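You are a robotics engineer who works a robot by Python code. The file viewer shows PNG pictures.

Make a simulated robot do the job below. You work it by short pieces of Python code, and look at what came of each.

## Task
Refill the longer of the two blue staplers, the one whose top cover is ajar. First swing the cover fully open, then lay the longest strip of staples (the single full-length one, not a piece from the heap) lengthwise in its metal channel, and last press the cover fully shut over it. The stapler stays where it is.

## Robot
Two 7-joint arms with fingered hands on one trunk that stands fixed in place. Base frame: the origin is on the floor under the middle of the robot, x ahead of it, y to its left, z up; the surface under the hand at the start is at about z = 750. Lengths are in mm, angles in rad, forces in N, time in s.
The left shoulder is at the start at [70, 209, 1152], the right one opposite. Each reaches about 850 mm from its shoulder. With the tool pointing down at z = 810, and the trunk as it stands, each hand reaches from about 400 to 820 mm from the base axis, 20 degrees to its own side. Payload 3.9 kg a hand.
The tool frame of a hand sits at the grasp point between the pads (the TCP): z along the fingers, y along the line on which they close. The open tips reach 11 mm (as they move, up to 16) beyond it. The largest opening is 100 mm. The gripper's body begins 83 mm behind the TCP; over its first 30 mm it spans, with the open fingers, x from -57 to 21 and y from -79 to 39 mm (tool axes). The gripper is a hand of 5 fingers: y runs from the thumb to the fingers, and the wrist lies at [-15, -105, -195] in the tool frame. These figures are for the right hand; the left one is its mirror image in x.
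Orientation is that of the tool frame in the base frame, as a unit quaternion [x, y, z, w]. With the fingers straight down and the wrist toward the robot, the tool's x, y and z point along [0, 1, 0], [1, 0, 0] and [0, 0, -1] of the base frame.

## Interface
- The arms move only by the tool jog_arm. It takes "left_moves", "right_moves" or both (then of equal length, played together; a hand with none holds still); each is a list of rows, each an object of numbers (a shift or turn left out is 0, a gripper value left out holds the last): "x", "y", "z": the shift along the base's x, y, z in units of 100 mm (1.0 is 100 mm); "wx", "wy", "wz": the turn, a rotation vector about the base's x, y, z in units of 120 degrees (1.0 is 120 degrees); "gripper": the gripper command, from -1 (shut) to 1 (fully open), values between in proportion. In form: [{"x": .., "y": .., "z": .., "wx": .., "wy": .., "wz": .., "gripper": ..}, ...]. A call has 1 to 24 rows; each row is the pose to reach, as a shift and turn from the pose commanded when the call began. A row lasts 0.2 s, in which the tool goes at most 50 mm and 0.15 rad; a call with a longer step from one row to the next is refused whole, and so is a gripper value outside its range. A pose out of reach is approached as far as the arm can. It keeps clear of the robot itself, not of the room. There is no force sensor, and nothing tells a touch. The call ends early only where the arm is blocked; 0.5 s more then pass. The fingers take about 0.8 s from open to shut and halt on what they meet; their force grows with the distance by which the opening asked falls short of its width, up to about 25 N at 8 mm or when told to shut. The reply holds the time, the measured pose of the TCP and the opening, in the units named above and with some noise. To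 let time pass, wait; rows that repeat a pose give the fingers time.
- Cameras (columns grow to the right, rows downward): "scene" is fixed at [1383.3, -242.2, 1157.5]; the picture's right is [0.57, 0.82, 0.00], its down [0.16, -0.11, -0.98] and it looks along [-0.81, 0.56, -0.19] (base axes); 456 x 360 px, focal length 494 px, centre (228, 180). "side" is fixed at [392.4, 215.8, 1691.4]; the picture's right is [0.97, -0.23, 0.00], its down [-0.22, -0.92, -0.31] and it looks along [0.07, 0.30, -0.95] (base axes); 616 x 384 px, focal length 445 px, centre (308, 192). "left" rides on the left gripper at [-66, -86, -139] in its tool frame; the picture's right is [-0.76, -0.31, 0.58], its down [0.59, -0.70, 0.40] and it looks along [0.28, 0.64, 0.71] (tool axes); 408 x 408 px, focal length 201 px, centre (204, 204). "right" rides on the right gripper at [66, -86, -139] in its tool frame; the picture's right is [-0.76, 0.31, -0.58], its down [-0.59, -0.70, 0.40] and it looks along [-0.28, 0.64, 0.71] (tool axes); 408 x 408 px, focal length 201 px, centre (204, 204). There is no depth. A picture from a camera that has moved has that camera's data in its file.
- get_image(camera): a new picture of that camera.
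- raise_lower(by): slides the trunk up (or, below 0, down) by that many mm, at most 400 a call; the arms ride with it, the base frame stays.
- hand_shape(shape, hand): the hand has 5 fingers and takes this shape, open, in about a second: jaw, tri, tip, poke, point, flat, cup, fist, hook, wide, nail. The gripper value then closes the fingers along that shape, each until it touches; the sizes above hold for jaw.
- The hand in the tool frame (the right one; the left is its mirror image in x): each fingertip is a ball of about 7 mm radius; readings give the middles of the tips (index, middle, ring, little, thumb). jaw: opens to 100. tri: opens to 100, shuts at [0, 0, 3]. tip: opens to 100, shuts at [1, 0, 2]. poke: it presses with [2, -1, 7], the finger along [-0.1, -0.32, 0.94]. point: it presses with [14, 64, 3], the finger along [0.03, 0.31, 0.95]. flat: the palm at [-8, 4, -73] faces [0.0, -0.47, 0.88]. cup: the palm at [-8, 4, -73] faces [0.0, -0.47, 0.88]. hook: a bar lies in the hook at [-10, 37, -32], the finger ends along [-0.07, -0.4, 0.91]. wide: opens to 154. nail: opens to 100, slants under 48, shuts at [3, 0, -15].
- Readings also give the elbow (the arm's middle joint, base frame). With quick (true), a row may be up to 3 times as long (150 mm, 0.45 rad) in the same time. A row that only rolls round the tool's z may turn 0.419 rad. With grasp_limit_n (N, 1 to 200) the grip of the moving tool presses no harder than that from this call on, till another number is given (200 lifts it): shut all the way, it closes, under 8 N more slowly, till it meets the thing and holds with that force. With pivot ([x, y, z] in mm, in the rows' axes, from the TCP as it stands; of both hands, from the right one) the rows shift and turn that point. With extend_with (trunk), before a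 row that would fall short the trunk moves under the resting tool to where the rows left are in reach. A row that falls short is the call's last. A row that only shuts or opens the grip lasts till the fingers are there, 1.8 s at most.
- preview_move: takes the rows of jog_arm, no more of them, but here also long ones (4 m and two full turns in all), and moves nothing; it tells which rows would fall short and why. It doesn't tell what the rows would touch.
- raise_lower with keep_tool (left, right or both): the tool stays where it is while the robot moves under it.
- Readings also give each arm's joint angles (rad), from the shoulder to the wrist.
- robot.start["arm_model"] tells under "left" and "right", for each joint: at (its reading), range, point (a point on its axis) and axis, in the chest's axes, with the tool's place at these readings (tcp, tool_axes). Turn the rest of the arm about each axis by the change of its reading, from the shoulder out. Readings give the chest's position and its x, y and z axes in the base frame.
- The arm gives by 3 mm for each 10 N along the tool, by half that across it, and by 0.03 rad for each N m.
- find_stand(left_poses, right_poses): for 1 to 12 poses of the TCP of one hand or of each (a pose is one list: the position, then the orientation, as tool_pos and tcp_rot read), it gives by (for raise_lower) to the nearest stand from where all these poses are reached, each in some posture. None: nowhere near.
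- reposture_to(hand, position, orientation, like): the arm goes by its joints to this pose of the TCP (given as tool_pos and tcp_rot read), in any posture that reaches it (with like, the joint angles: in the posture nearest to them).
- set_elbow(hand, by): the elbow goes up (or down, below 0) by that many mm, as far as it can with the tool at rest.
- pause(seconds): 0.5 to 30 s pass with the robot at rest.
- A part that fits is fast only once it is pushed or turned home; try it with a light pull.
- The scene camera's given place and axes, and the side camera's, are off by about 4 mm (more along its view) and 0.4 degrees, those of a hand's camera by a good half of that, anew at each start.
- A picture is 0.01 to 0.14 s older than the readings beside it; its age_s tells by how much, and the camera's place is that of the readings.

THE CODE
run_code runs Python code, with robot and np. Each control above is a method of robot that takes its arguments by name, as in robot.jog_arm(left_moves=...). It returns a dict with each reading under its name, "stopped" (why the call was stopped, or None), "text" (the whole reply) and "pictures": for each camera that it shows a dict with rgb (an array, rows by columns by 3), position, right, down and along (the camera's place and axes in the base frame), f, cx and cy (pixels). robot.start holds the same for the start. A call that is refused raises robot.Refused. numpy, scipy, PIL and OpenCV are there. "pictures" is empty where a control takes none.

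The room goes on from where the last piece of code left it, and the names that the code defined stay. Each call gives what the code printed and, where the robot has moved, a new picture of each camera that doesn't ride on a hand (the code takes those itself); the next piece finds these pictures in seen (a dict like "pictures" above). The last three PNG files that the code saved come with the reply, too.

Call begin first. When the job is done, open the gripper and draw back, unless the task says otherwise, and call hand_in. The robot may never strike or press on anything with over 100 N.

Request:
begin()

```text
The code runs in /workdir/runs/start0.
t: 0.0
left_tool_pos: [318.7, 512.6, 1059.0]
left_tcp_rot: [0.418, 0.908, 0.001, 0.001]
left_opening: 99.7
left_shape: jaw
left_fingertips: [[-6.5, 55.9, 0.2], [10.6, 56.8, 4.5], [27.4, 58.2, 0.0], [42.5, 54.3, -21.0], [-0.1, -58.1, 2.6]]
left_joint angles: [2.597, -0.319, -1.292, 2.306, -1.967, 0.934, 1.548]
left_elbow: [223.5, 147.2, 1386.0]
right_tool_pos: [450.7, 129.8, 1054.4]
right_tcp_rot: [0.418, 0.908, 0.0, 0.0]
right_opening: 99.8
right_shape: jaw
right_fingertips: [[6.0, 54.9, 0.1], [-11.6, 57.3, 4.3], [-28.0, 57.4, -0.3], [-43.1, 52.3, -20.9], [-0.2, -58.2, 3.6]]
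right_joint angles: [2.8, -0.054, 0.761, 1.894, -0.435, -0.405, 0.52]
right_elbow: [184.3, -173.5, 1414.1]
trunk travel left (down, up): [-793.0, 47.0]
chest position: [0.4, -0.4, 1151.6]
chest axes: [[1.0, 0.0, 0.0], [0.0, 1.0, 0.0], [0.0, 0.0, 1.0]]
at 0 s; pictures: scene, side
```

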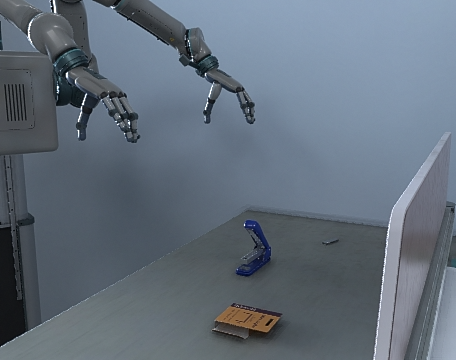

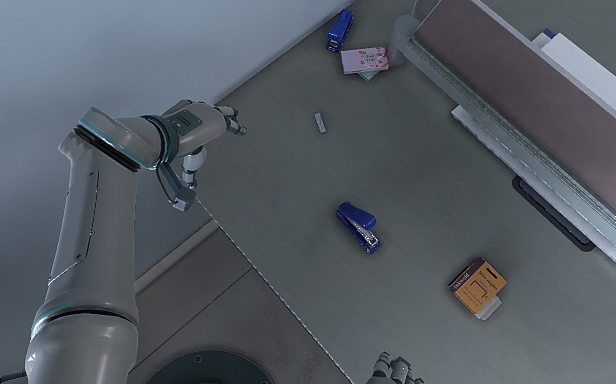

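```python
from PIL import Image
import json
print(robot.start.keys())
print(robot.start['arm_model'])
def save(p,name,scale=2,crop=None):
    im=Image.fromarray(np.asarray(p['rgb']).astype(np.uint8))
    if crop: im=im.crop(crop)
    im=im.resize((int(im.width*scale),int(im.height*scale)),Image.LANCZOS)
    im.save(name)
P={}
for c in ['left','right','side','scene']:
    r=robot.get_image(camera=c)
    P[c]=r['pictures'][c]
    print(c,{k:v for k,v in P[c].items() if k!='rgb'})
save(P['left'],'l.png');save(P['right'],'r.png');save(P['side'],'s.png',4,(280,0,540,340))
```

```text
dict_keys(['stopped', 'text', 't', 'left_tool_pos', 'left_tcp_rot', 'left_opening', 'left_shape', 'left_fingertips', 'left_joint angles', 'left_elbow', 'right_tool_pos', 'right_tcp_rot', 'right_opening', 'right_shape', 'right_fingertips', 'right_joint angles', 'right_elbow', 'trunk travel left (down, up)', 'chest position', 'chest axes', 'pictures', 'arm_model'])
{'left': {'at': [2.59653, -0.31905, -1.29137, 2.30523, -1.96664, 0.93445, 1.54793], 'range': [[-1.15192, 2.96706], [-0.40143, 2.56563], [-2.56563, 2.56563], [0.03491, 2.51327], [-2.86234, 2.86234], [-2.86234, 2.86234], [-3.00197, 3.00197]], 'point': [[70.0, 139.5, 0.0], [70.0, 208.7, 0.0], [112.5, 181.6, 70.2], [223.4, 145.4, 237.4], [237.9, 252.3, 208.1], [229.0, 455.7, 103.0], [254.2, 477.2, 59.1]], 'axis': [[0.0, -1.0, 0.0], [-0.8551, 0.0, 0.5184], [-0.4922, 0.3138, -0.812], [-0.7771, 0.2618, 0.5723], [0.0388, -0.8877, 0.4588], [-0.7419, -0.6592, -0.1225], [-0.4582, -0.3913, 0.798]], 'slides': [False, False, False, False, False, False, False], 'tcp': [318.9, 512.7, -91.9], 'tool_axes': [[-0.6492, 0.7606, 0.0002], [0.7606, 0.6492, 0.001], [0.0006, 0.0008, -1.0]]}, 'right': {'at': [2.79933, -0.05376, 0.76079, 1.89351, -0.43441, -0.40439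, 0.51958], 'range': [[-1.15192, 2.96706], [-0.40143, 2.56563], [-2.56563, 2.56563], [0.03491, 2.51327], [-2.86234, 2.86234], [-2.86234, 2.86234], [-3.00197, 3.00197]], 'point': [[70.0, -139.5, 0.0], [70.0, -208.8, 0.0], [98.9, -204.1, 81.3], [186.4, -172.8, 262.8], [259.2, -96.3, 226.1], [380.4, 49.4, 97.3], [405.5, 70.9, 53.4]], 'axis': [[0.0, -1.0, 0.0], [0.942, 0.0, -0.3356], [0.3351, 0.0538, 0.9407], [-0.6626, 0.7232, 0.1947], [0.529, 0.6359, -0.5619], [0.9783, -0.1519, -0.141], [0.4569, 0.3916, -0.7987]], 'slides': [False, False, False, False, False, False, False], 'tcp': [450.4, 129.2, -97.6], 'tool_axes': [[-0.6503, 0.7597, 0.0004], [0.7597, 0.6503, -0.0001], [-0.0003, 0.0002, -1.0]]}}
left {'position': array([ 296.7,  407.4, 1198.9]), 'right': array([ 0.2575, -0.7743, -0.578 ]), 'down': array([-0.9166, -0.0065, -0.3997]), 'along': array([ 0.3058,  0.6327, -0.7114]), 'f': 201.1, 'cx': 204.0, 'cy': 204.0, 'age_s': 0.027}
right {'position': array([ 341.7,  124.1, 1193.5]), 'right': array([ 0.7256, -0.3755,  0.5767]), 'down': array([-0.1515, -0.9046, -0.3985]), 'along': array([ 0.6713,  0.2017, -0.7133]), 'f': 201.1, 'cx': 204.0, 'cy': 204.0, 'age_s': 0.038}
side {'position': array([ 392.4,  215.8, 1691.4]), 'right': array([ 0.9722, -0.2343,  0.    ]), 'down': array([-0.2226, -0.9237, -0.3119]), 'along': array([ 0.0731,  0.3033, -0.9501]), 'f': 444.8, 'cx': 308.0, 'cy': 192.0, 'age_s': 0.091}
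scene {'position': array([1383.3, -242.2, 1157.5]), 'right': array([0.5675, 0.8234, 0.    ]), 'down': array([ 0.1602, -0.1104, -0.9809]), 'along': array([-0.8076,  0.5567, -0.1946]), 'f': 494.5, 'cx': 228.0, 'cy': 180.0, 'age_s': 0.124}
at 0 s; pictures: l.png, r.png, s.png
```

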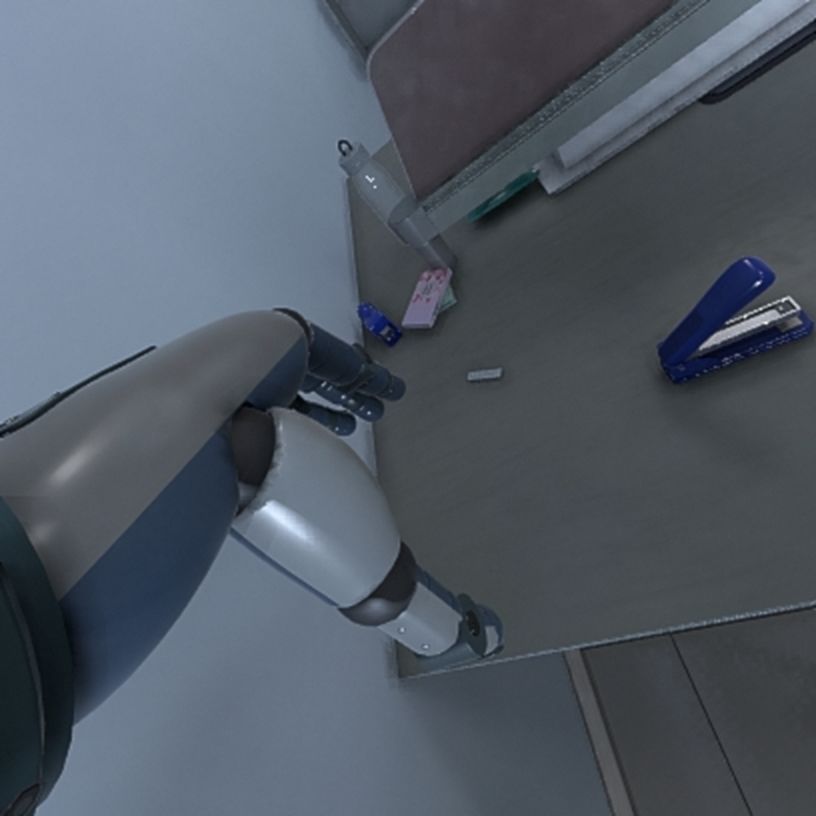

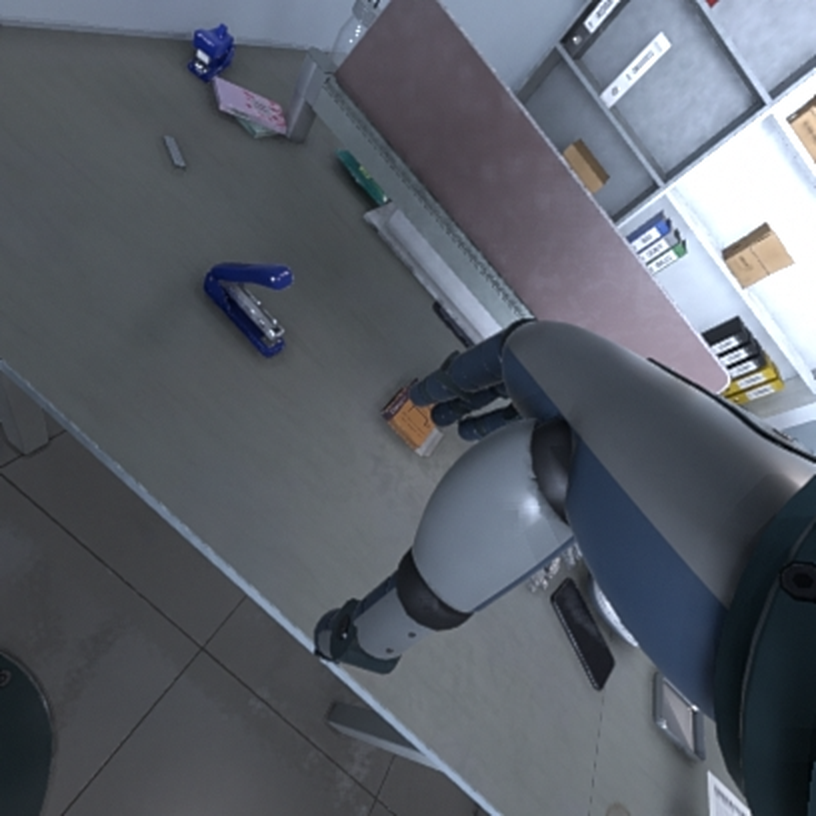

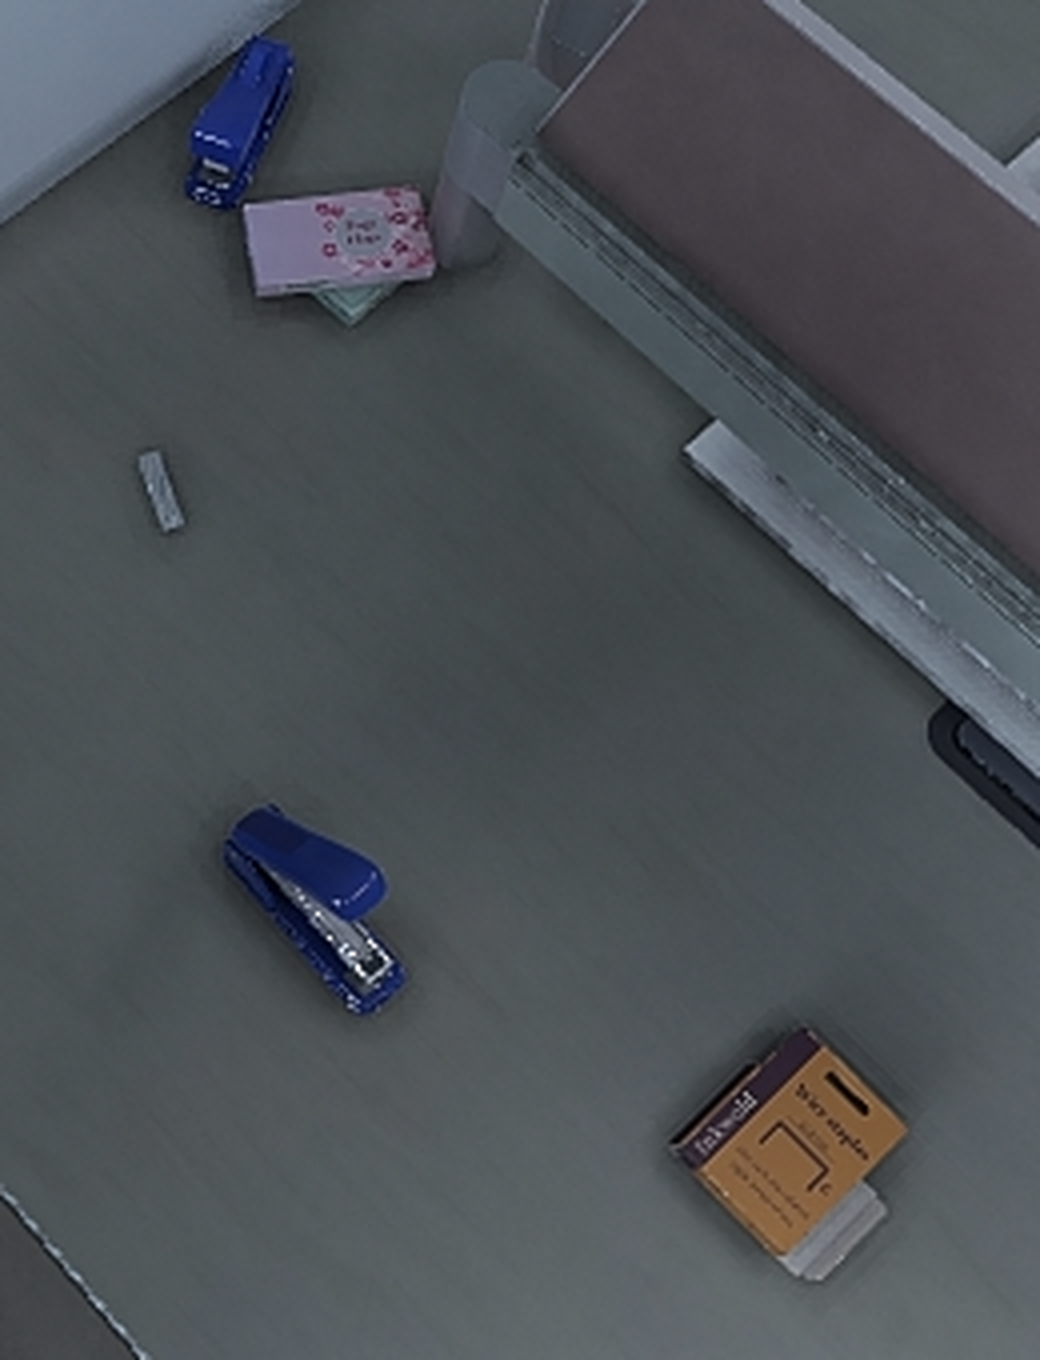

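```python
from scipy.spatial.transform import Rotation as Rot
np.set_printoptions(precision=2,suppress=True)
def ray(p,u,v):
    d=np.array(p['along'])+np.array(p['right'])*(u-p['cx'])/p['f']+np.array(p['down'])*(v-p['cy'])/p['f']
    return np.array(p['position'],float),d/np.linalg.norm(d)
def onz(p,u,v,z=750):
    o,d=ray(p,u,v); return o+d*(z-o[2])/d[2]
def proj(p,X):
    X=np.asarray(X,float)-np.array(p['position']); w=X@np.array(p['along'])
    return np.stack([p['cx']+p['f']*(X@np.array(p['right']))/w,p['cy']+p['f']*(X@np.array(p['down']))/w],-1)
def tri(obs):
    A=np.zeros((3,3));b=np.zeros(3)
    for p,u,v in obs:
        o,d=ray(p,u,v);M=np.eye(3)-np.outer(d,d);A+=M;b+=M@o
    X=np.linalg.solve(A,b)
    return X,[ (proj(p,X)-[u,v]).round(1) for p,u,v in obs]
print('strip',tri([(P['side'],320.2,122.6),(P['left'],242.5,187.5),(P['right'],87.5,76),(P['scene'],331,241.5)]))
print(onz(P['side'],317.5,113,755),onz(P['side'],323.3,132.5,755))
print('stapler front', onz(P['side'],375.5,249,760),'rear',onz(P['side'],341.5,207,765))
print('tip',tri([(P['side'],371.5,224),(P['left'],380,136),(P['right'],143,139),(P['scene'],249,223)]))
print('box',onz(P['side'],477,287,770))
print('heap',onz(P['right'],275,285,755))
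save(P['scene'],'a.png',8,(215,205,355,290));save(P['left'],'l.png',8,(310,115,408,205));save(P['right'],'r.png',8,(90,115,160,190))
```

```text
strip (array([532.46, 672.23, 757.42]), [array([0.3, 0.1]), array([1.7, 1.5]), array([-0.2, -0.4]), array([ 1.8, -1.3])])
[532.02 699.7  755.  ] [532.92 647.52 755.  ]
stapler front [573.13 356.32 760.  ] rear [526.27 461.24 765.  ]
tip (array([559.19, 389.47, 859.16]), [array([-0.4,  0.2]), array([3.9, 0.2]), array([-0.8,  0.8]), array([ 3.1, -1.2])])
box [750.32 231.2  770.  ]
heap [908.61 -69.07 755.  ]
at 0 s; pictures: a.png, l.png, r.png
```

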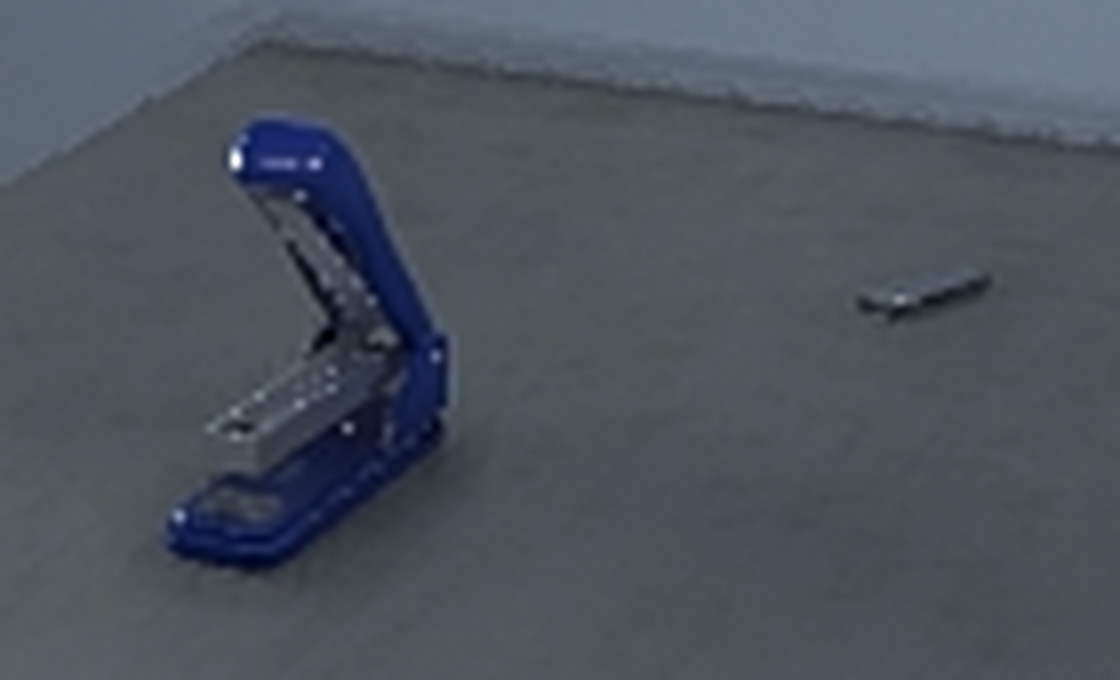

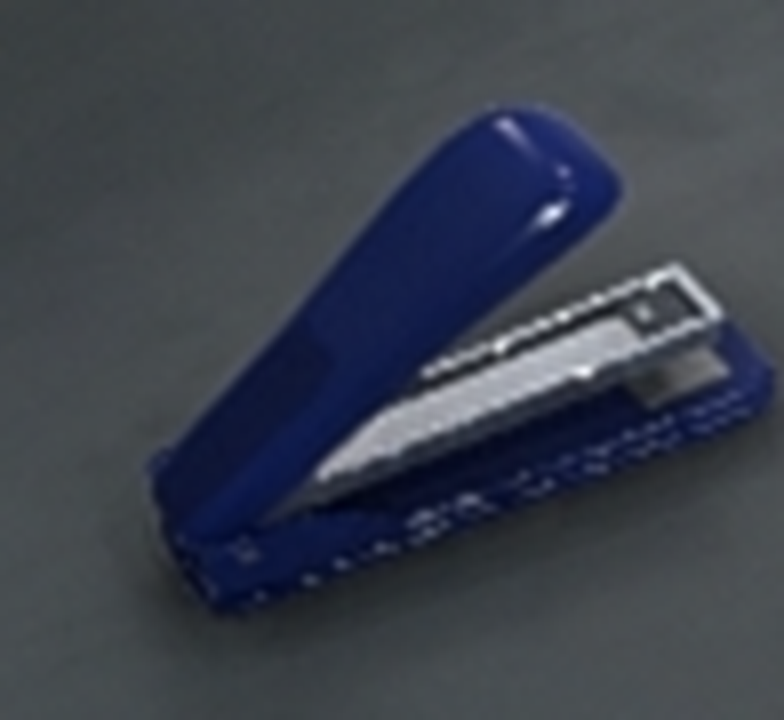

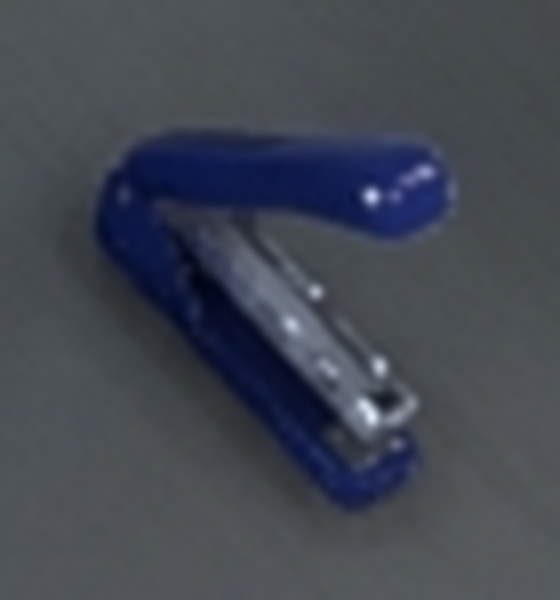

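```python
S={}
def upd(r):
    S.clear();S.update({k:v for k,v in r.items() if k!='pictures'}); return r
upd(robot.start)
CMD={h:[np.array(S[h+'_tool_pos'],float),Rot.from_quat(S[h+'_tcp_rot'])] for h in['left','right']}
def meas(h): return np.array(S[h+'_tool_pos'],float),Rot.from_quat(S[h+'_tcp_rot'])
def down(yaw_deg):
    a=np.radians(yaw_deg); y=np.array([np.cos(a),np.sin(a),0]);z=np.array([0,0,-1.]);x=np.cross(y,z)
    return Rot.from_matrix(np.stack([x,y,z],1))
def mkrows(h,poses,grips=None):
    p0,R0=CMD[h];rows=[]
    for i,(p,R) in enumerate(poses):
        d=(np.asarray(p)-p0)/100; w=(R*R0.inv()).as_rotvec()/np.radians(120)
        row=dict(x=float(d[0]),y=float(d[1]),z=float(d[2]),wx=float(w[0]),wy=float(w[1]),wz=float(w[2]))
        if grips is not None and grips[i] is not None: row['gripper']=float(grips[i])
        rows.append(row)
    return rows
def status(h):
    p,R=meas(h)
    print(h,'t',S['t'],'pos',p,'err',p-CMD[h][0],'roterr',np.degrees((R*CMD[h][1].inv()).as_rotvec()),'open',S[h+'_opening'],'stop',S['stopped'])
def path(h,poses,grips=None,quiet=False,**kw):
    for i in range(0,len(poses),24):
        ch=poses[i:i+24]
        r=upd(robot.jog_arm(**{h+'_moves':mkrows(h,ch,None if grips is None else grips[i:i+24])},**kw))
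        if r['stopped']:
            print('STOPPED',r['text']); CMD[h]=list(meas(h)); return r
        CMD[h]=[np.array(ch[-1][0],float),ch[-1][1]]
    if not quiet: status(h)
    return r
def interp(p0,R0,p,R,step=30,rstep=0.1):
    w=(R*R0.inv()).as_rotvec(); n=int(max(1,np.ceil(np.linalg.norm(p-p0)/step),np.ceil(np.linalg.norm(w)/rstep)))
    return [(p0+(p-p0)*k/n,Rot.from_rotvec(w*k/n)*R0) for k in range(1,n+1)]
def goto(h,p=None,R=None,step=30,rstep=0.1,grip=None,quiet=False,**kw):
    p0,R0=CMD[h]; p=p0 if p is None else np.asarray(p,float); R=R0 if R is None else R
    ps=interp(p0,R0,p,R,step,rstep)
    return path(h,ps,None if grip is None else [grip]*len(ps),quiet=quiet,**kw)
def prev(h,poses):
    r=robot.preview_move(**{h+'_moves':mkrows(h,poses)}); print(r['text'])
def shot(c):
    r=robot.get_image(camera=c); upd(r); p=dict(r['pictures'][c])
    if c in('left','right'): p['tool']=meas(c); p['tips']=np.array(S[c+'_fingertips'])
    return p
def pose7(p,R): return [float(v) for v in list(p)+list(R.as_quat())]
print(robot.find_stand(left_poses=[pose7([532,672,757],down(0)),pose7([555,400,790],down(24)),pose7([532,672,900],down(0))]))
prev('left',[(np.array([532,672,900]),down(0)),(np.array([532,672,757]),down(0)),(np.array([555,400,790]),down(24))])
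prev('right',[(np.array([575,350,850]),down(60)),(np.array([575,350,770]),down(60)),(np.array([575,350,770]),down(24))])
for u,v in [(196,200),(352,382),(215,104),(345,10),(405,60),(616,245)]: print(onz(P['side'],u,v))
```

```text
{'stopped': None, 'text': 'by: None', 'by': None, 'pictures': {}}
left hand would fall short: row 3 (row 3: joint 4 at its end (1 is at the shoulder); short by 270.0 mm and 0.419 rad; another posture of the arm reaches the last pose; with extend_with the robot looks for a place from which the rows are in reach)
left fingertips at the last pose, as now bent (base frame): [[608.0, 417.0, 791.0], [603.0, 433.0, 787.0], [597.0, 449.0, 791.0], [587.0, 461.0, 812.0], [502.0, 377.0, 788.0]]
right hand would fall short: row 1, 2, 3 (row 1: the arm would meet the robot's body; short by 61.0 mm and 0.07 rad; no clear posture reaches the last pose from here; with extend_with the robot looks for a place from which the rows are in reach)
right fingertips at the last pose, as now bent (base frame): [[623.0, 377.0, 769.0], [631.0, 363.0, 765.0], [638.0, 347.0, 769.0], [641.0, 332.0, 790.0], [522.0, 326.0, 766.0]]
[219.33 556.31 750.  ]
[456.87 116.35 750.  ]
[301.13 782.76 750.  ]
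[672.88 973.25 750.  ]
[777.91 793.59 750.  ]
[1078.73  245.36  750.  ]
at 0 s; pictures: scene, side
```

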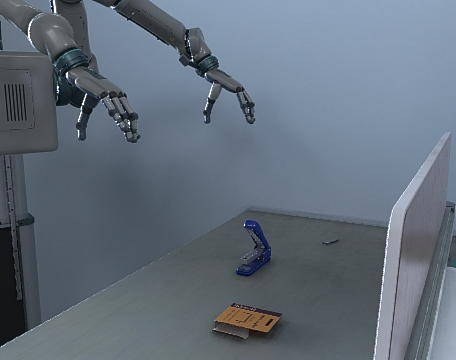

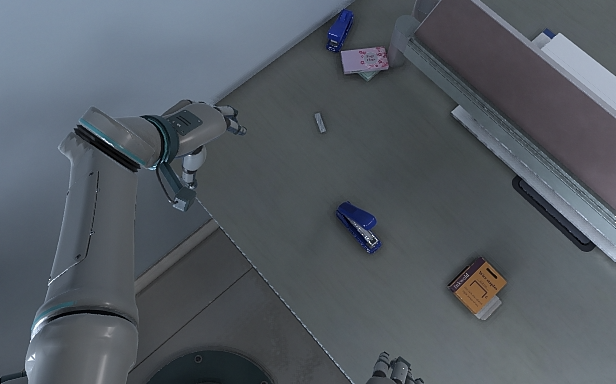

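```python
from scipy.optimize import least_squares
AM=robot.start['arm_model']
def fk(h,q,chest=None,allpts=False):
    m=AM[h]; 
    if chest is None: chest=np.array(S['chest position'])
    Rm=np.eye(3);t=np.zeros(3);pts=[]
    for i in range(7):
        a=np.array(m['axis'][i]);a=a/np.linalg.norm(a);p=np.array(m['point'][i])
        pts.append(Rm@p+t+chest)
        Ri=Rot.from_rotvec(a*(q[i]-m['at'][i])).as_matrix()
        t=t+Rm@(p-Ri@p);Rm=Rm@Ri
    pos=Rm@np.array(m['tcp'])+t+chest; Rt=Rm@np.array(m['tool_axes']).T
    return (pos,Rt,np.array(pts)) if allpts else (pos,Rt)
for h in['left','right']:
    print(fk(h,S[h+'_joint angles'],allpts=True), meas(h)[1].as_matrix())
def ik(h,p,R,q0,chest=None,w=0.02):
    rg=np.array(AM[h]['range']);mid=rg.mean(1);half=(rg[:,1]-rg[:,0])/2
    Rm=R.as_matrix()
    def f(q):
        a,b=fk(h,q,chest)
        return np.r_[a-p,200*Rot.from_matrix(b@Rm.T).as_rotvec(),w*10*((q-mid)/half)**3]
    s=least_squares(f,np.clip(q0,rg[:,0]+1e-3,rg[:,1]-1e-3),bounds=(rg[:,0],rg[:,1]),max_nfev=60)
    return s.x,np.linalg.norm(s.fun[:6])
rng=np.random.default_rng(0)
def iks(h,p,R,chest=None,n=12):
    rg=np.array(AM[h]['range']);out=[]
    for k in range(n):
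        q0=np.array(S[h+'_joint angles']) if k==0 else rng.uniform(rg[:,0],rg[:,1])
        q,e=ik(h,np.array(p,float),R,q0,chest)
        if e<1 and not any(np.abs(q-o).max()<0.15 for o in out): out.append(q)
    for q in out: print('  ',q,'elbow',fk(h,q,chest,True)[2][3])
    return out
import time;t0=time.time()
for p,y in [([532,672,757],0),([555,400,790],24)]:
    for dz in[0,-150]:
        print(p,dz);iks('left',p,down(y),np.array([0,0,1151.6+dz]),8)
print(time.time()-t0)
for ps in [[pose7([532,672,757],down(0))],[pose7([555,400,790],down(24))],[pose7([532,672,900],down(0))]]:
    print(robot.find_stand(left_poses=ps))
```

```text
(array([ 318.86,  512.35, 1059.67]), array([[-0.65,  0.76,  0.  ],
       [ 0.76,  0.65,  0.  ],
       [ 0.  ,  0.  , -1.  ]]), array([[  70.4 ,  139.1 , 1151.6 ],
       [  70.4 ,  208.3 , 1151.6 ],
       [ 112.87,  181.2 , 1221.82],
       [ 223.68,  145.02, 1389.09],
       [ 238.08,  251.92, 1359.76],
       [ 229.03,  455.28, 1254.59],
       [ 254.21,  476.8 , 1210.68]])) [[-0.65  0.76  0.  ]
 [ 0.76  0.65  0.  ]
 [-0.    0.   -1.  ]]
(array([ 450.63,  128.66, 1053.96]), array([[-0.65,  0.76,  0.  ],
       [ 0.76,  0.65, -0.  ],
       [-0.  , -0.  , -1.  ]]), array([[  70.4 , -139.9 , 1151.6 ],
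       [  70.4 , -209.2 , 1151.6 ],
       [  99.25, -204.48, 1232.92],
       [ 186.62, -173.13, 1414.47],
       [ 259.4 ,  -96.62, 1377.76],
       [ 380.58,   49.07, 1248.92],
       [ 405.69,   70.52, 1205.01]])) [[-0.65  0.76  0.  ]
 [ 0.76  0.65  0.  ]
 [ 0.    0.   -1.  ]]
[532, 672, 757] 0
[532, 672, 757] -150
   [ 1.82  0.59 -1.    0.8  -1.92  1.3   1.29] elbow [ 292.21  390.08 1041.85]
   [ 2.16  0.92 -0.3   0.8   0.73 -0.93 -1.02] elbow [ 223.92  444.03 1071.05]
   [1.59 1.35 1.35 0.8  1.86 1.06 2.12] elbow [160.09 483.93 996.61]
   [2.13 1.23 0.4  0.8  2.44 0.92 1.99] elbow [ 176.33  475.91 1036.06]
   [ 2.05  1.27  0.59  0.8  -0.36 -0.95 -0.6 ] elbow [ 170.36  479.31 1025.98]
[555, 400, 790] 0
   [ 1.97 -0.17 -0.61  1.75 -0.92  0.54  1.2 ] elbow [ 344.11  176.51 1239.47]
   [ 1.33  1.33  1.38  1.75  0.49  0.98 -2.14] elbow [ 164.1   481.08 1122.49]
   [-1.15  1.96 -2.57  1.75 -2.12 -0.8   1.68] elbow [ 193.44  469.27 1179.24]
   [ 2.08  0.03 -0.44  1.75 -0.71  0.39  0.84] elbow [ 334.3   229.25 1268.3 ]
   [ 2.21  0.43 -0.17  1.75  0.21  0.3  -0.44] elbow [ 296.43  333.16 1282.49]
   [ 0.88  1.32  1.89  1.75  0.44  1.05 -2.26] elbow [ 152.55  480.61 1095.48]
[555, 400, 790] -150
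   [ 2.37 -0.23 -0.64  1.89 -1.59  0.5   1.73] elbow [ 284.8   160.78 1189.91]
   [ 1.1   1.43  2.03  1.89  0.59  1.4  -2.57] elbow [136.26 490.03 982.71]
   [ 1.33  1.44  1.78  1.89 -1.75 -1.37  1.37] elbow [136.45 490.45 991.62]
   [ 2.68  1.16  0.22  1.89 -1.66 -0.98  1.43] elbow [ 149.51  470.41 1096.88]
   [ 1.92  1.43  1.15  1.89  0.69  1.29 -2.48] elbow [ 137.57  490.1  1013.48]
   [ 2.5  -0.03 -0.49  1.89 -1.7   0.26  1.78] elbow [ 263.57  213.63 1217.01]
6.414824485778809
{'stopped': None, 'text': 'by: None', 'by': None, 'pictures': {}}
{'stopped': None, 'text': 'by: 0.0', 'by': 0.0, 'pictures': {}}
{'stopped': None, 'text': 'by: None', 'by': None, 'pictures': {}}
at 0 s; pictures: scene, side
```

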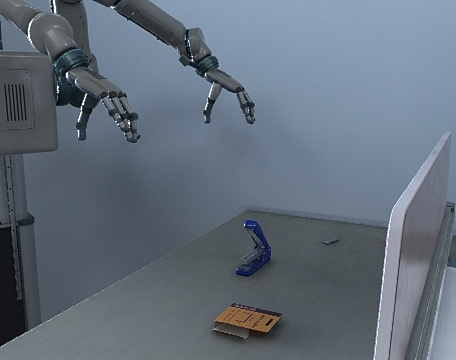

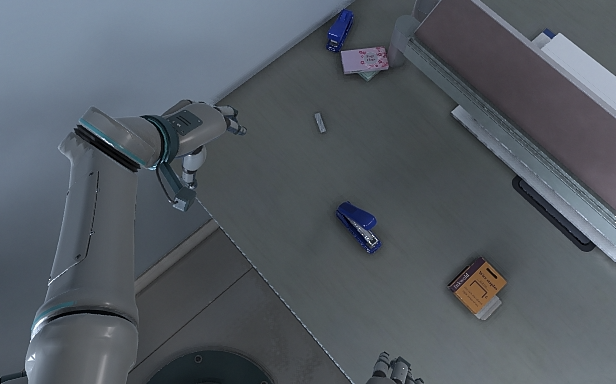

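```python
r=upd(robot.raise_lower(by=-120));print(r['text'])
for h in['left','right']: CMD[h][0]=CMD[h][0]+[0,0,-120]; status(h)
ps=interp(*CMD['left'],np.array([532,672,900]),down(0),step=100,rstep=0.3)+[(np.array([532,672,757]),down(0)),(np.array([532,672,900]),down(0)),(np.array([540,540,900]),down(12)),(np.array([555,400,900]),down(24)),(np.array([555,400,790]),down(24))]
prev('left',ps)
```

```text
t: 2.0
left_tool_pos: [318.9, 512.8, 940.8]
left_tcp_rot: [0.418, 0.908, 0.001, 0.001]
left_opening: 99.7
left_shape: jaw
left_fingertips: [[-6.5, 55.9, 0.2], [10.6, 56.8, 4.5], [27.4, 58.2, 0.0], [42.5, 54.3, -21.0], [-0.1, -58.1, 2.6]]
left_joint angles: [2.595, -0.321, -1.293, 2.304, -1.969, 0.937, 1.548]
left_elbow: [224.3, 142.7, 1270.9]
right_tool_pos: [450.5, 129.9, 935.7]
right_tcp_rot: [0.418, 0.908, 0.0, 0.0]
right_opening: 99.8
right_shape: jaw
right_fingertips: [[6.0, 54.9, 0.1], [-11.6, 57.3, 4.3], [-28.0, 57.4, -0.3], [-43.1, 52.3, -20.9], [-0.2, -58.2, 3.6]]
right_joint angles: [2.801, -0.052, 0.761, 1.892, -0.431, -0.407, 0.518]
right_elbow: [184.3, -176.4, 1294.4]
trunk travel left (down, up): [-673.0, 167.0]
chest position: [-0.6, 1.1, 1031.4]
chest axes: [[1.0, 0.0, 0.0003], [0.0, 1.0, 0.0], [-0.0003, 0.0, 1.0]]
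left t 2.0 pos [318.9 512.8 940.8] err [0.2 0.2 1.8] roterr [0. 0. 0.] open 99.7 stop None
right t 2.0 pos [450.5 129.9 935.7] err [-0.2  0.1  1.3] roterr [0. 0. 0.] open 99.8 stop None
every row is in reach
left fingertips at the last pose, as now bent (base frame): [[608.0, 417.0, 791.0], [603.0, 433.0, 787.0], [597.0, 449.0, 791.0], [587.0, 461.0, 812.0], [502.0, 377.0, 788.0]]
at 2 s; pictures: scene, side
```

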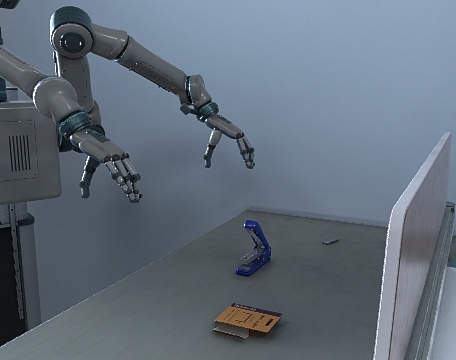

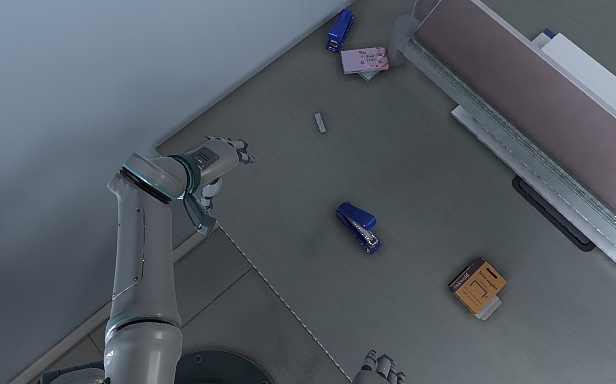

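```python
r=upd(robot.hand_shape(shape='nail',hand='left'));print(r['text'])
goto('left',[500,660,900],down(0),grip=-0.56)
goto('left',[515,680,810])
print(S['left_fingertips'],S['left_joint angles'])
A1=shot('left');save(A1,'l.png',2.5)
B=shot('right');save(B,'r.png',2.5)
```

```text
t: 2.9
left_tool_pos: [318.2, 512.6, 941.0]
left_tcp_rot: [0.418, 0.908, 0.001, 0.001]
left_opening: 99.7
left_shape: nail
left_fingertips: [[-1.3, 54.9, -1.2], [8.9, -8.2, -26.2], [24.4, -15.5, -35.3], [35.4, -12.5, -40.3], [-0.1, -58.1, 2.6]]
left_joint angles: [2.595, -0.319, -1.293, 2.306, -1.967, 0.937, 1.548]
left_elbow: [224.3, 142.7, 1270.9]
right_tool_pos: [450.3, 129.4, 934.2]
right_tcp_rot: [0.418, 0.908, 0.0, 0.0]
right_opening: 99.8
right_shape: jaw
right_fingertips: [[6.0, 54.9, 0.1], [-11.6, 57.3, 4.3], [-28.0, 57.4, -0.3], [-43.1, 52.3, -20.9], [-0.2, -58.2, 3.6]]
right_joint angles: [2.8, -0.054, 0.761, 1.892, -0.431, -0.407, 0.518]
right_elbow: [184.3, -176.4, 1294.4]
trunk travel left (down, up): [-673.0, 167.0]
chest position: [-0.3, 1.1, 1031.4]
chest axes: [[1.0, 0.0, 0.0], [0.0, 1.0, 0.0], [0.0, 0.0, 1.0]]
left t 5.2 pos [499.2 658.1 901.8] err [-0.8 -1.9  1.8] roterr [-0.08  0.24 -0.08] open 21.5 stop None
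left t 6.6 pos [515.5 678.9 811.5] err [ 0.5 -1.1  1.5] roterr [-0.08  0.24  0.  ] open 21.8 stop None
[[-3.4, 19.4, -14.1], [9.1, -10.5, -32.2], [23.3, -16.8, -40.5], [32.7, -15.6, -48.9], [-1.1, -18.6, -14.4]] [2.009, 0.668, -0.866, 0.838, -2.196, 1.223, 1.319]
Traceback (most recent call last):
  File "code6", line 6, in <module>
    A1=shot('left');save(A1,'l.png',2.5)
  File "code3", line 42, in shot
    if c in('left','right'): p['tool']=meas(c); p['tips']=np.array(S[c+'_fingertips'])
                                       ~~~~^^^
  File "code3", line 7, in meas
    def meas(h): return np.array(S[h+'_tool_pos'],float),Rot.from_quat(S[h+'_tcp_rot'])
                                 ~^^^^^^^^^^^^^^^
KeyError: 'left_tool_pos'
at 7 s; pictures: scene, side
```

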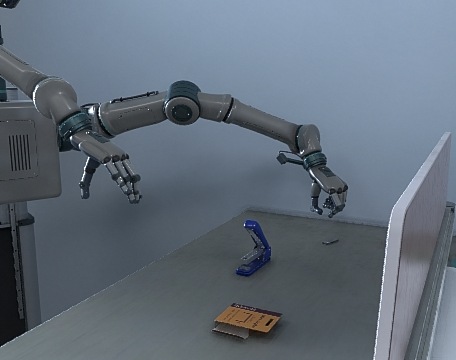

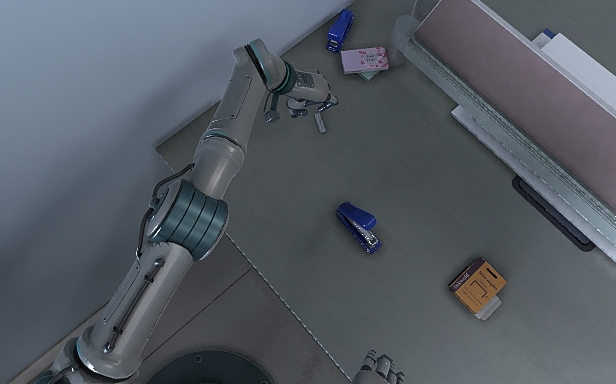

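```python
r=robot.get_image(camera='left');print(r.keys(),r['text'])
def upd(r):
    S.update({k:v for k,v in r.items() if k!='pictures'}); return r
upd(robot.pause(seconds=0.5))
def shot(c):
    r=robot.get_image(camera=c); p=dict(r['pictures'][c])
    if c in('left','right'): p['tool']=meas(c); p['tips']=np.array(S[c+'_fingertips'])
    return p
A1=shot('left');save(A1,'l.png',2.5)
B=shot('right');save(B,'r.png',2.5)
print({k:v for k,v in A1.items() if k!='rgb'})
```

```text
dict_keys(['stopped', 'text', 'taken', 'pictures']) taken
{'position': array([429.2, 615.3, 951.3]), 'right': array([-0.31, -0.76, -0.58]), 'down': array([-0.7 ,  0.59, -0.4 ]), 'along': array([ 0.64,  0.28, -0.72]), 'f': 201.1, 'cx': 204.0, 'cy': 204.0, 'age_s': 0.035, 'tool': (array([515.7, 679. , 811.6]), Rotation.from_matrix(array([[ 0.,  1., -0.],
                            [ 1.,  0.,  0.],
                            [ 0., -0., -1.]]))), 'tips': array([[ -3.4,  19.4, -14.1],
       [  9.1, -10.5, -32.2],
       [ 23.3, -16.8, -40.5],
       [ 32.7, -15.6, -48.9],
       [ -1.1, -18.6, -14.4]])}
at 7 s; pictures: scene, side, l.png, r.png
```

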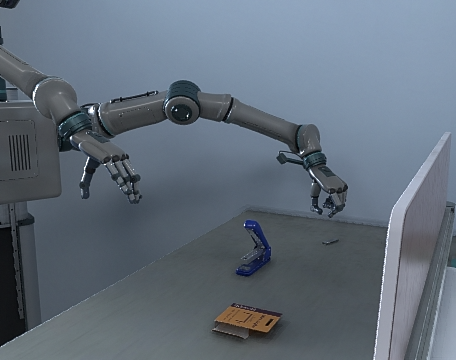

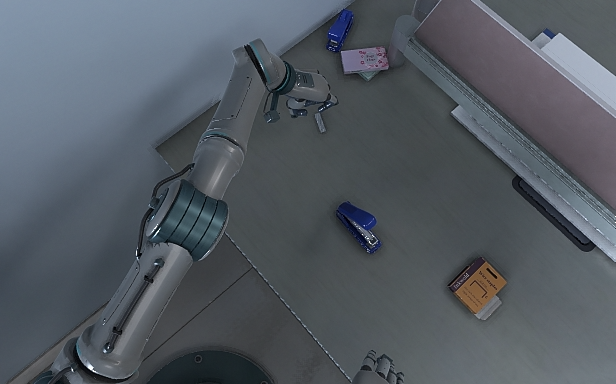

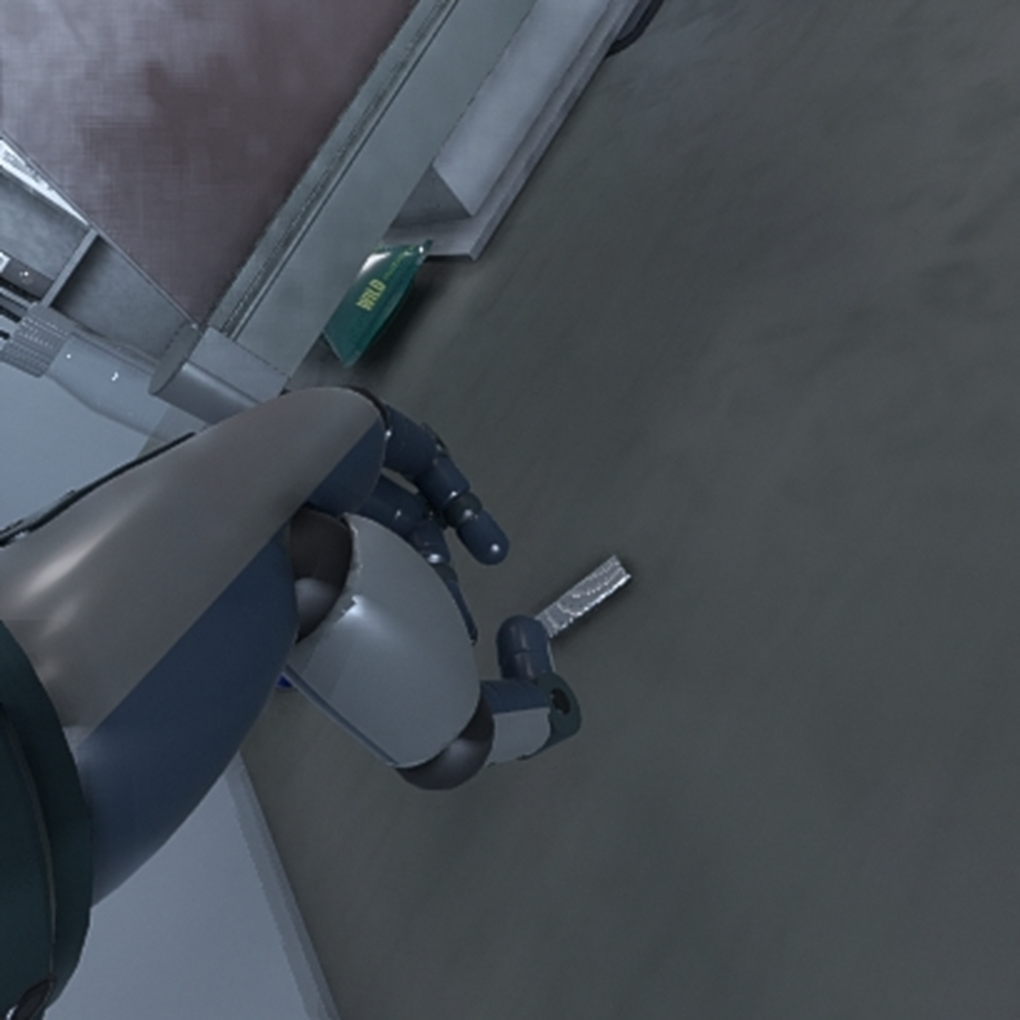

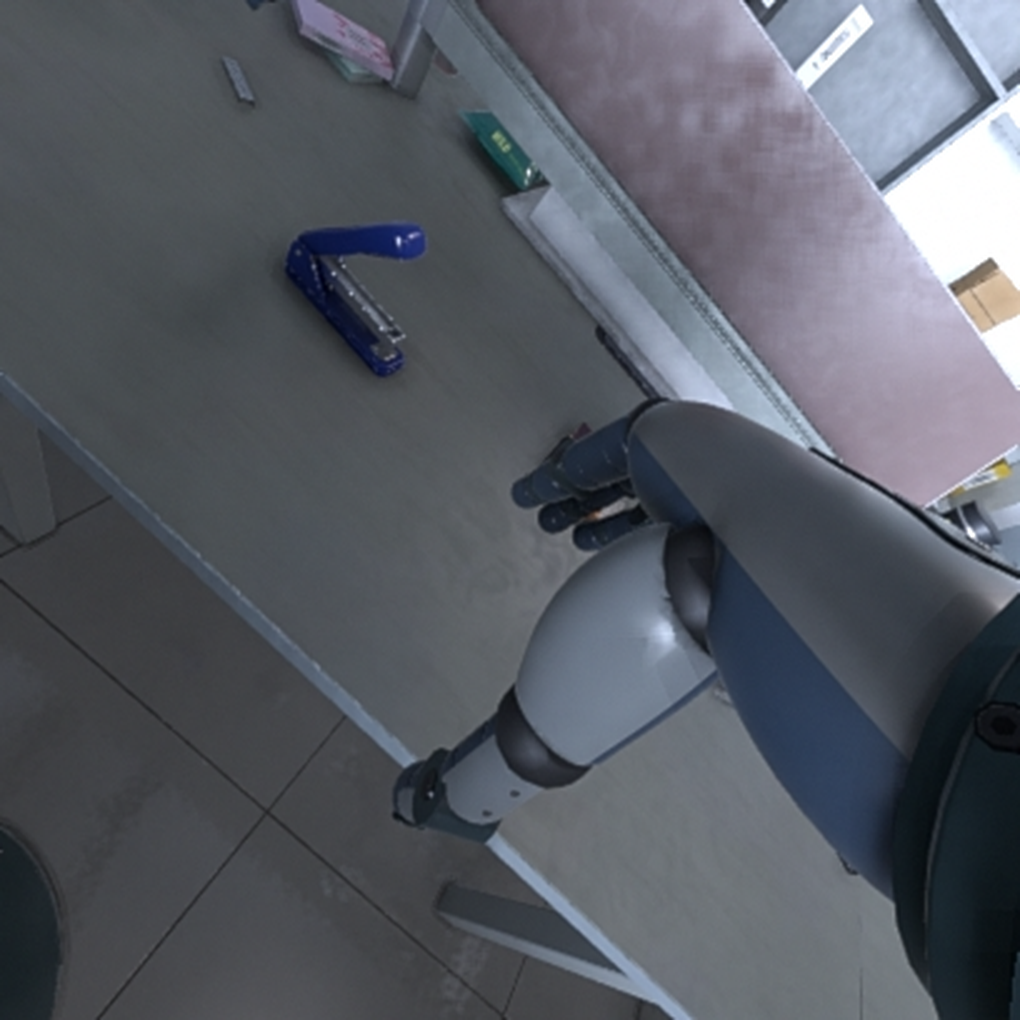

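```python
goto('left',[510,715,790]);upd(robot.pause(seconds=0.5))
A2=shot('left')
goto('left',[545,740,790]);upd(robot.pause(seconds=0.5))
A3=shot('left')
def cropat(p,X,half=40,scale=8,name=None):
    u,v=proj(p,X);u=int(round(u));v=int(round(v))
    box=(u-half,v-half,u+half,v+half);print('crop',box,'scale',scale)
    im=Image.fromarray(np.asarray(p['rgb']).astype(np.uint8)).crop(box).resize((2*half*scale,)*2,Image.BICUBIC)
    if name: im.save(name)
    return im
def hcat(ims,name):
    W=sum(i.width for i in ims);H=max(i.height for i in ims);o=Image.new('RGB',(W,H));x=0
    for i in ims:o.paste(i,(x,0));x+=i.width
    o.save(name)
hcat([cropat(a,[532,673,755],45,8) for a in(A2,A3)],'a.png')
goto('right',[620,-60,950],down(10))
B=shot('right');save(B,'r.png',2.5)
```

```text
left t 8.0 pos [509.1 716.2 790. ] err [-0.9  1.2  0. ] roterr [-0.08  0.24 -0.08] open 21.8 stop None
left t 8.9 pos [513.7 719.2 789.4] err [-31.3 -20.8  -0.6] roterr [-0.08  0.24  0.  ] open 21.8 stop None
crop (208, 166, 298, 256) scale 8
crop (215, 166, 305, 256) scale 8
right t 11.7 pos [619.9 -60.8 950.8] err [-0.1 -0.8  0.8] roterr [ 0.25 -0.06  0.14] open 99.8 stop None
at 12 s; pictures: scene, side, a.png, r.png
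```

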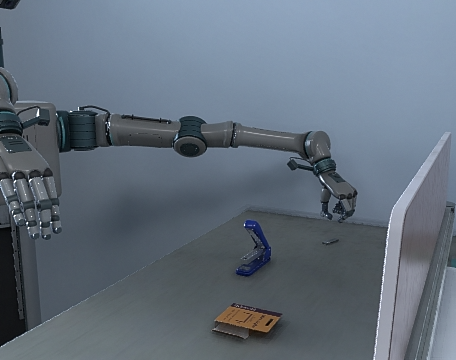

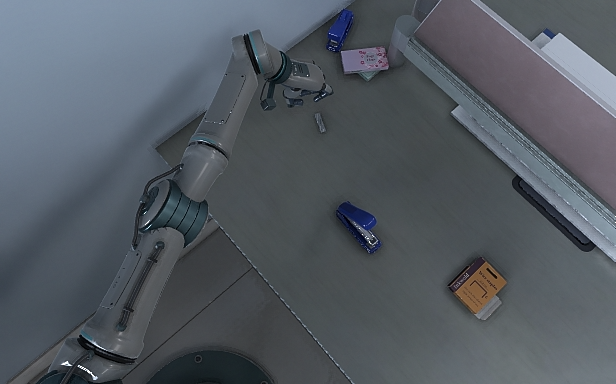

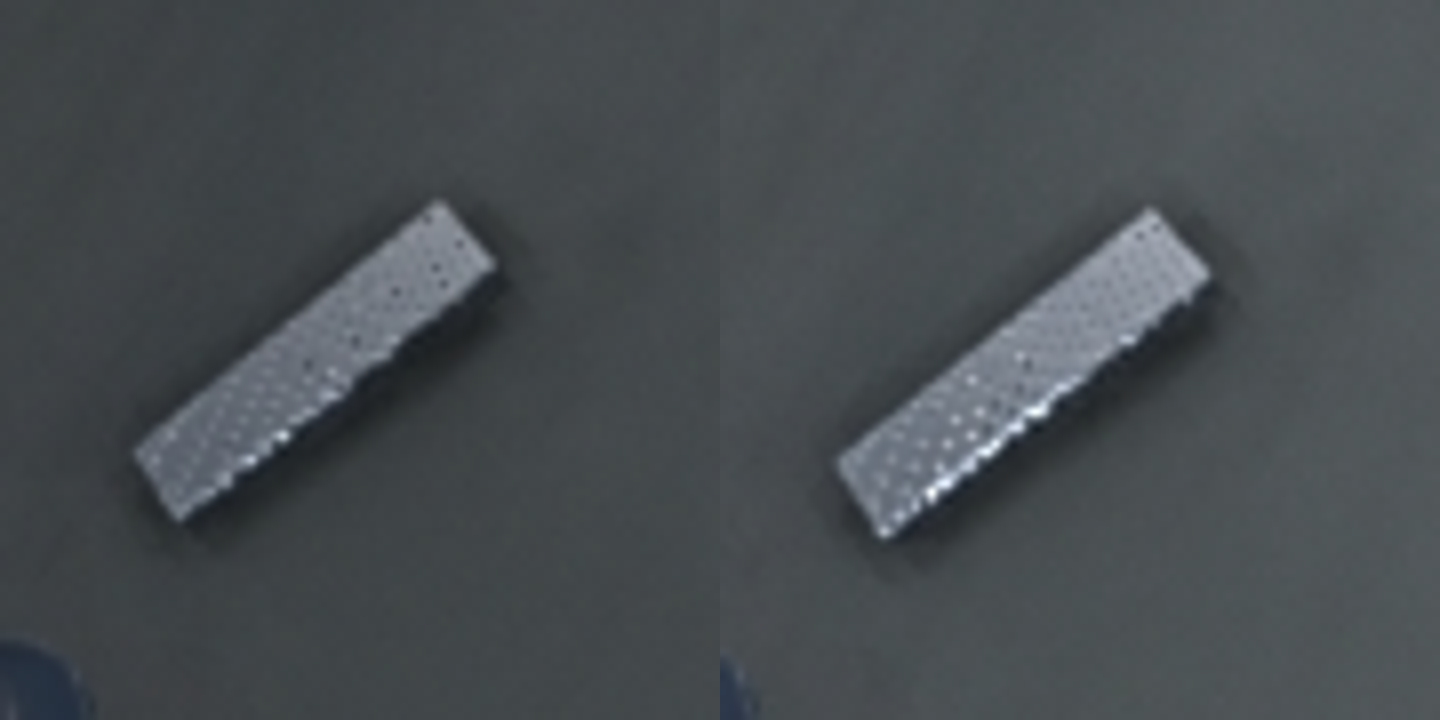

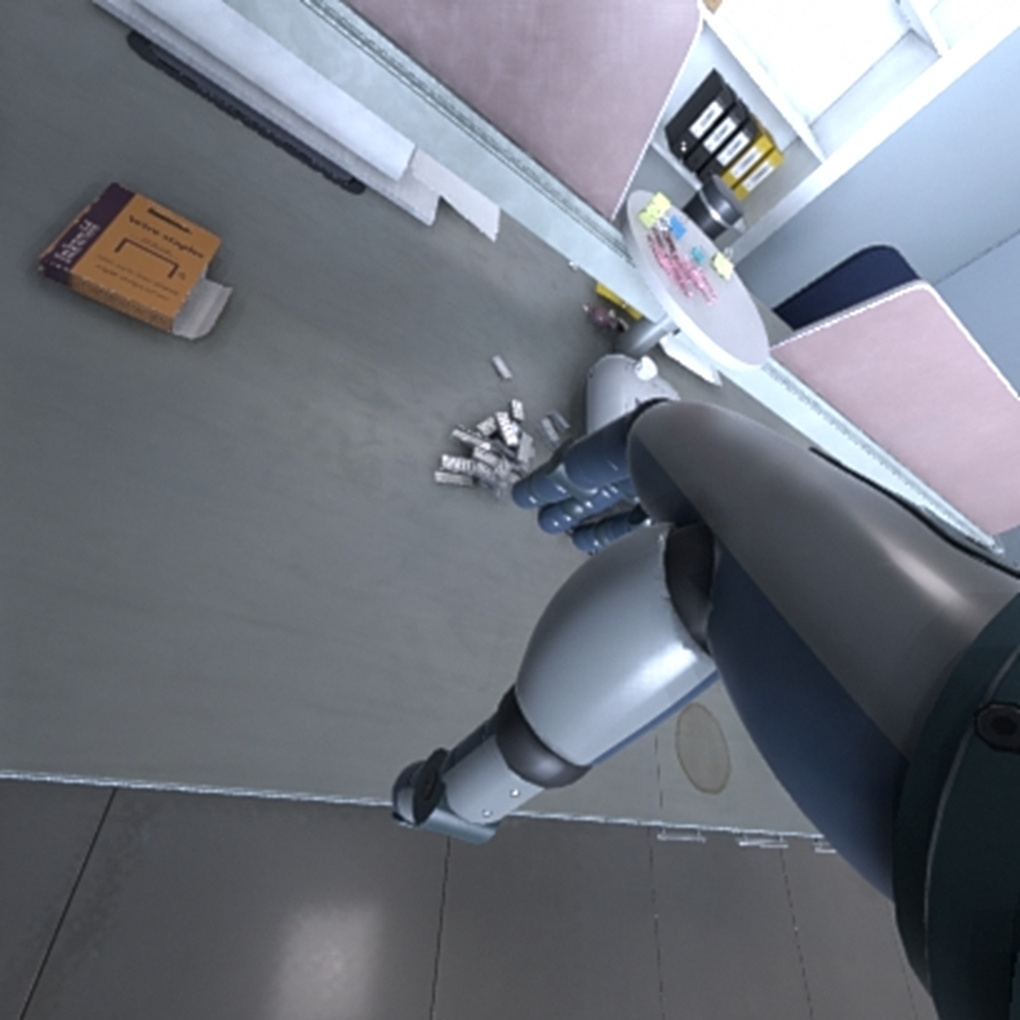

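```python
print(S['text'])
upd(robot.pause(seconds=0.5))
CMD['left']=[meas('left')[0],down(0)]
def path(h,poses,grips=None,quiet=False,**kw):
    for i in range(0,len(poses),24):
        ch=poses[i:i+24]
        r=upd(robot.jog_arm(**{h+'_moves':mkrows(h,ch,None if grips is None else grips[i:i+24])},**kw))
        extra=[l for l in r['text'].split('\n') if not l.startswith(('t:','left_','right_','trunk travel','chest'))]
        if extra: print('NOTE',extra)
        if r['stopped'] or any('short' in l for l in extra):
            print('STOPPED',r['stopped']); CMD[h]=list(meas(h)); status(h); raise RuntimeError('stopped')
        CMD[h]=[np.array(ch[-1][0],float),ch[-1][1]]
    if not quiet: status(h)
    return r
goto('left',[480,690,800],down(20));upd(robot.pause(seconds=0.5));A4=shot('left')
goto('left',[490,715,800],down(55));upd(robot.pause(seconds=0.5));A5=shot('left')
goto('left',[440,640,800],down(35));upd(robot.pause(seconds=0.5));A6=shot('left')
hcat([cropat(a,[532,673,755],35,8) for a in(A4,A5,A6)],'a.png')
```

```text
t: 11.7
left_tool_pos: [514.3, 719.5, 790.0]
left_tcp_rot: [0.707, 0.707, -0.001, -0.002]
left_opening: 21.8
left_shape: nail
left_fingertips: [[-3.4, 19.4, -14.1], [9.1, -10.5, -32.2], [23.3, -16.8, -40.5], [32.7, -15.6, -48.9], [-1.1, -18.6, -14.4]]
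left_joint angles: [1.587, 0.922, -0.75, 0.204, -2.176, 1.367, 1.522]
left_elbow: [228.6, 449.6, 1012.8]
right_tool_pos: [619.9, -60.8, 950.8]
right_tcp_rot: [0.642, 0.767, 0.002, -0.001]
right_opening: 99.8
right_shape: jaw
right_fingertips: [[6.0, 54.9, 0.1], [-11.6, 57.3, 4.3], [-28.0, 57.4, -0.3], [-43.1, 52.3, -20.9], [-0.2, -58.2, 3.6]]
right_joint angles: [2.656, 0.051, 0.36, 1.611, -0.391, -0.557, 0.597]
right_elbow: [229.5, -214.4, 1273.5]
right joints allow a turn about the tool's z of: [0.349, -1.745]
trunk travel left (down, up): [-673.0, 167.0]
chest position: [0.6, -0.1, 1030.5]
chest axes: [[1.0, 0.0, -0.0001], [0.0, 1.0, 0.0002], [0.0001, -0.0002, 1.0]]
NOTE ["left joints allow a turn about the tool's z of: [0.698, -1.047]"]
left t 13.5 pos [482.8 689.3 801.9] err [ 2.8 -0.7  1.9] roterr [ 0.19 -0.13 -0.21] open 21.8 stop None
NOTE ["left joints allow a turn about the tool's z of: [1.047, -0.349]"]
left t 15.9 pos [493.8 714.2 801.3] err [ 3.8 -0.8  1.3] roterr [ 0.    0.   -0.02] open 21.8 stop None
NOTE ["left joints allow a turn about the tool's z of: [1.571, -0.873]"]
left t 17.6 pos [441.4 639.  802.2] err [ 1.4 -1.   2.2] roterr [0.31 0.1  0.08] open 21.8 stop None
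crop (207, 174, 277, 244) scale 8
crop (253, 198, 323, 268) scale 8
crop (186, 147, 256, 217) scale 8
at 18 s; pictures: scene, side, a.png
```

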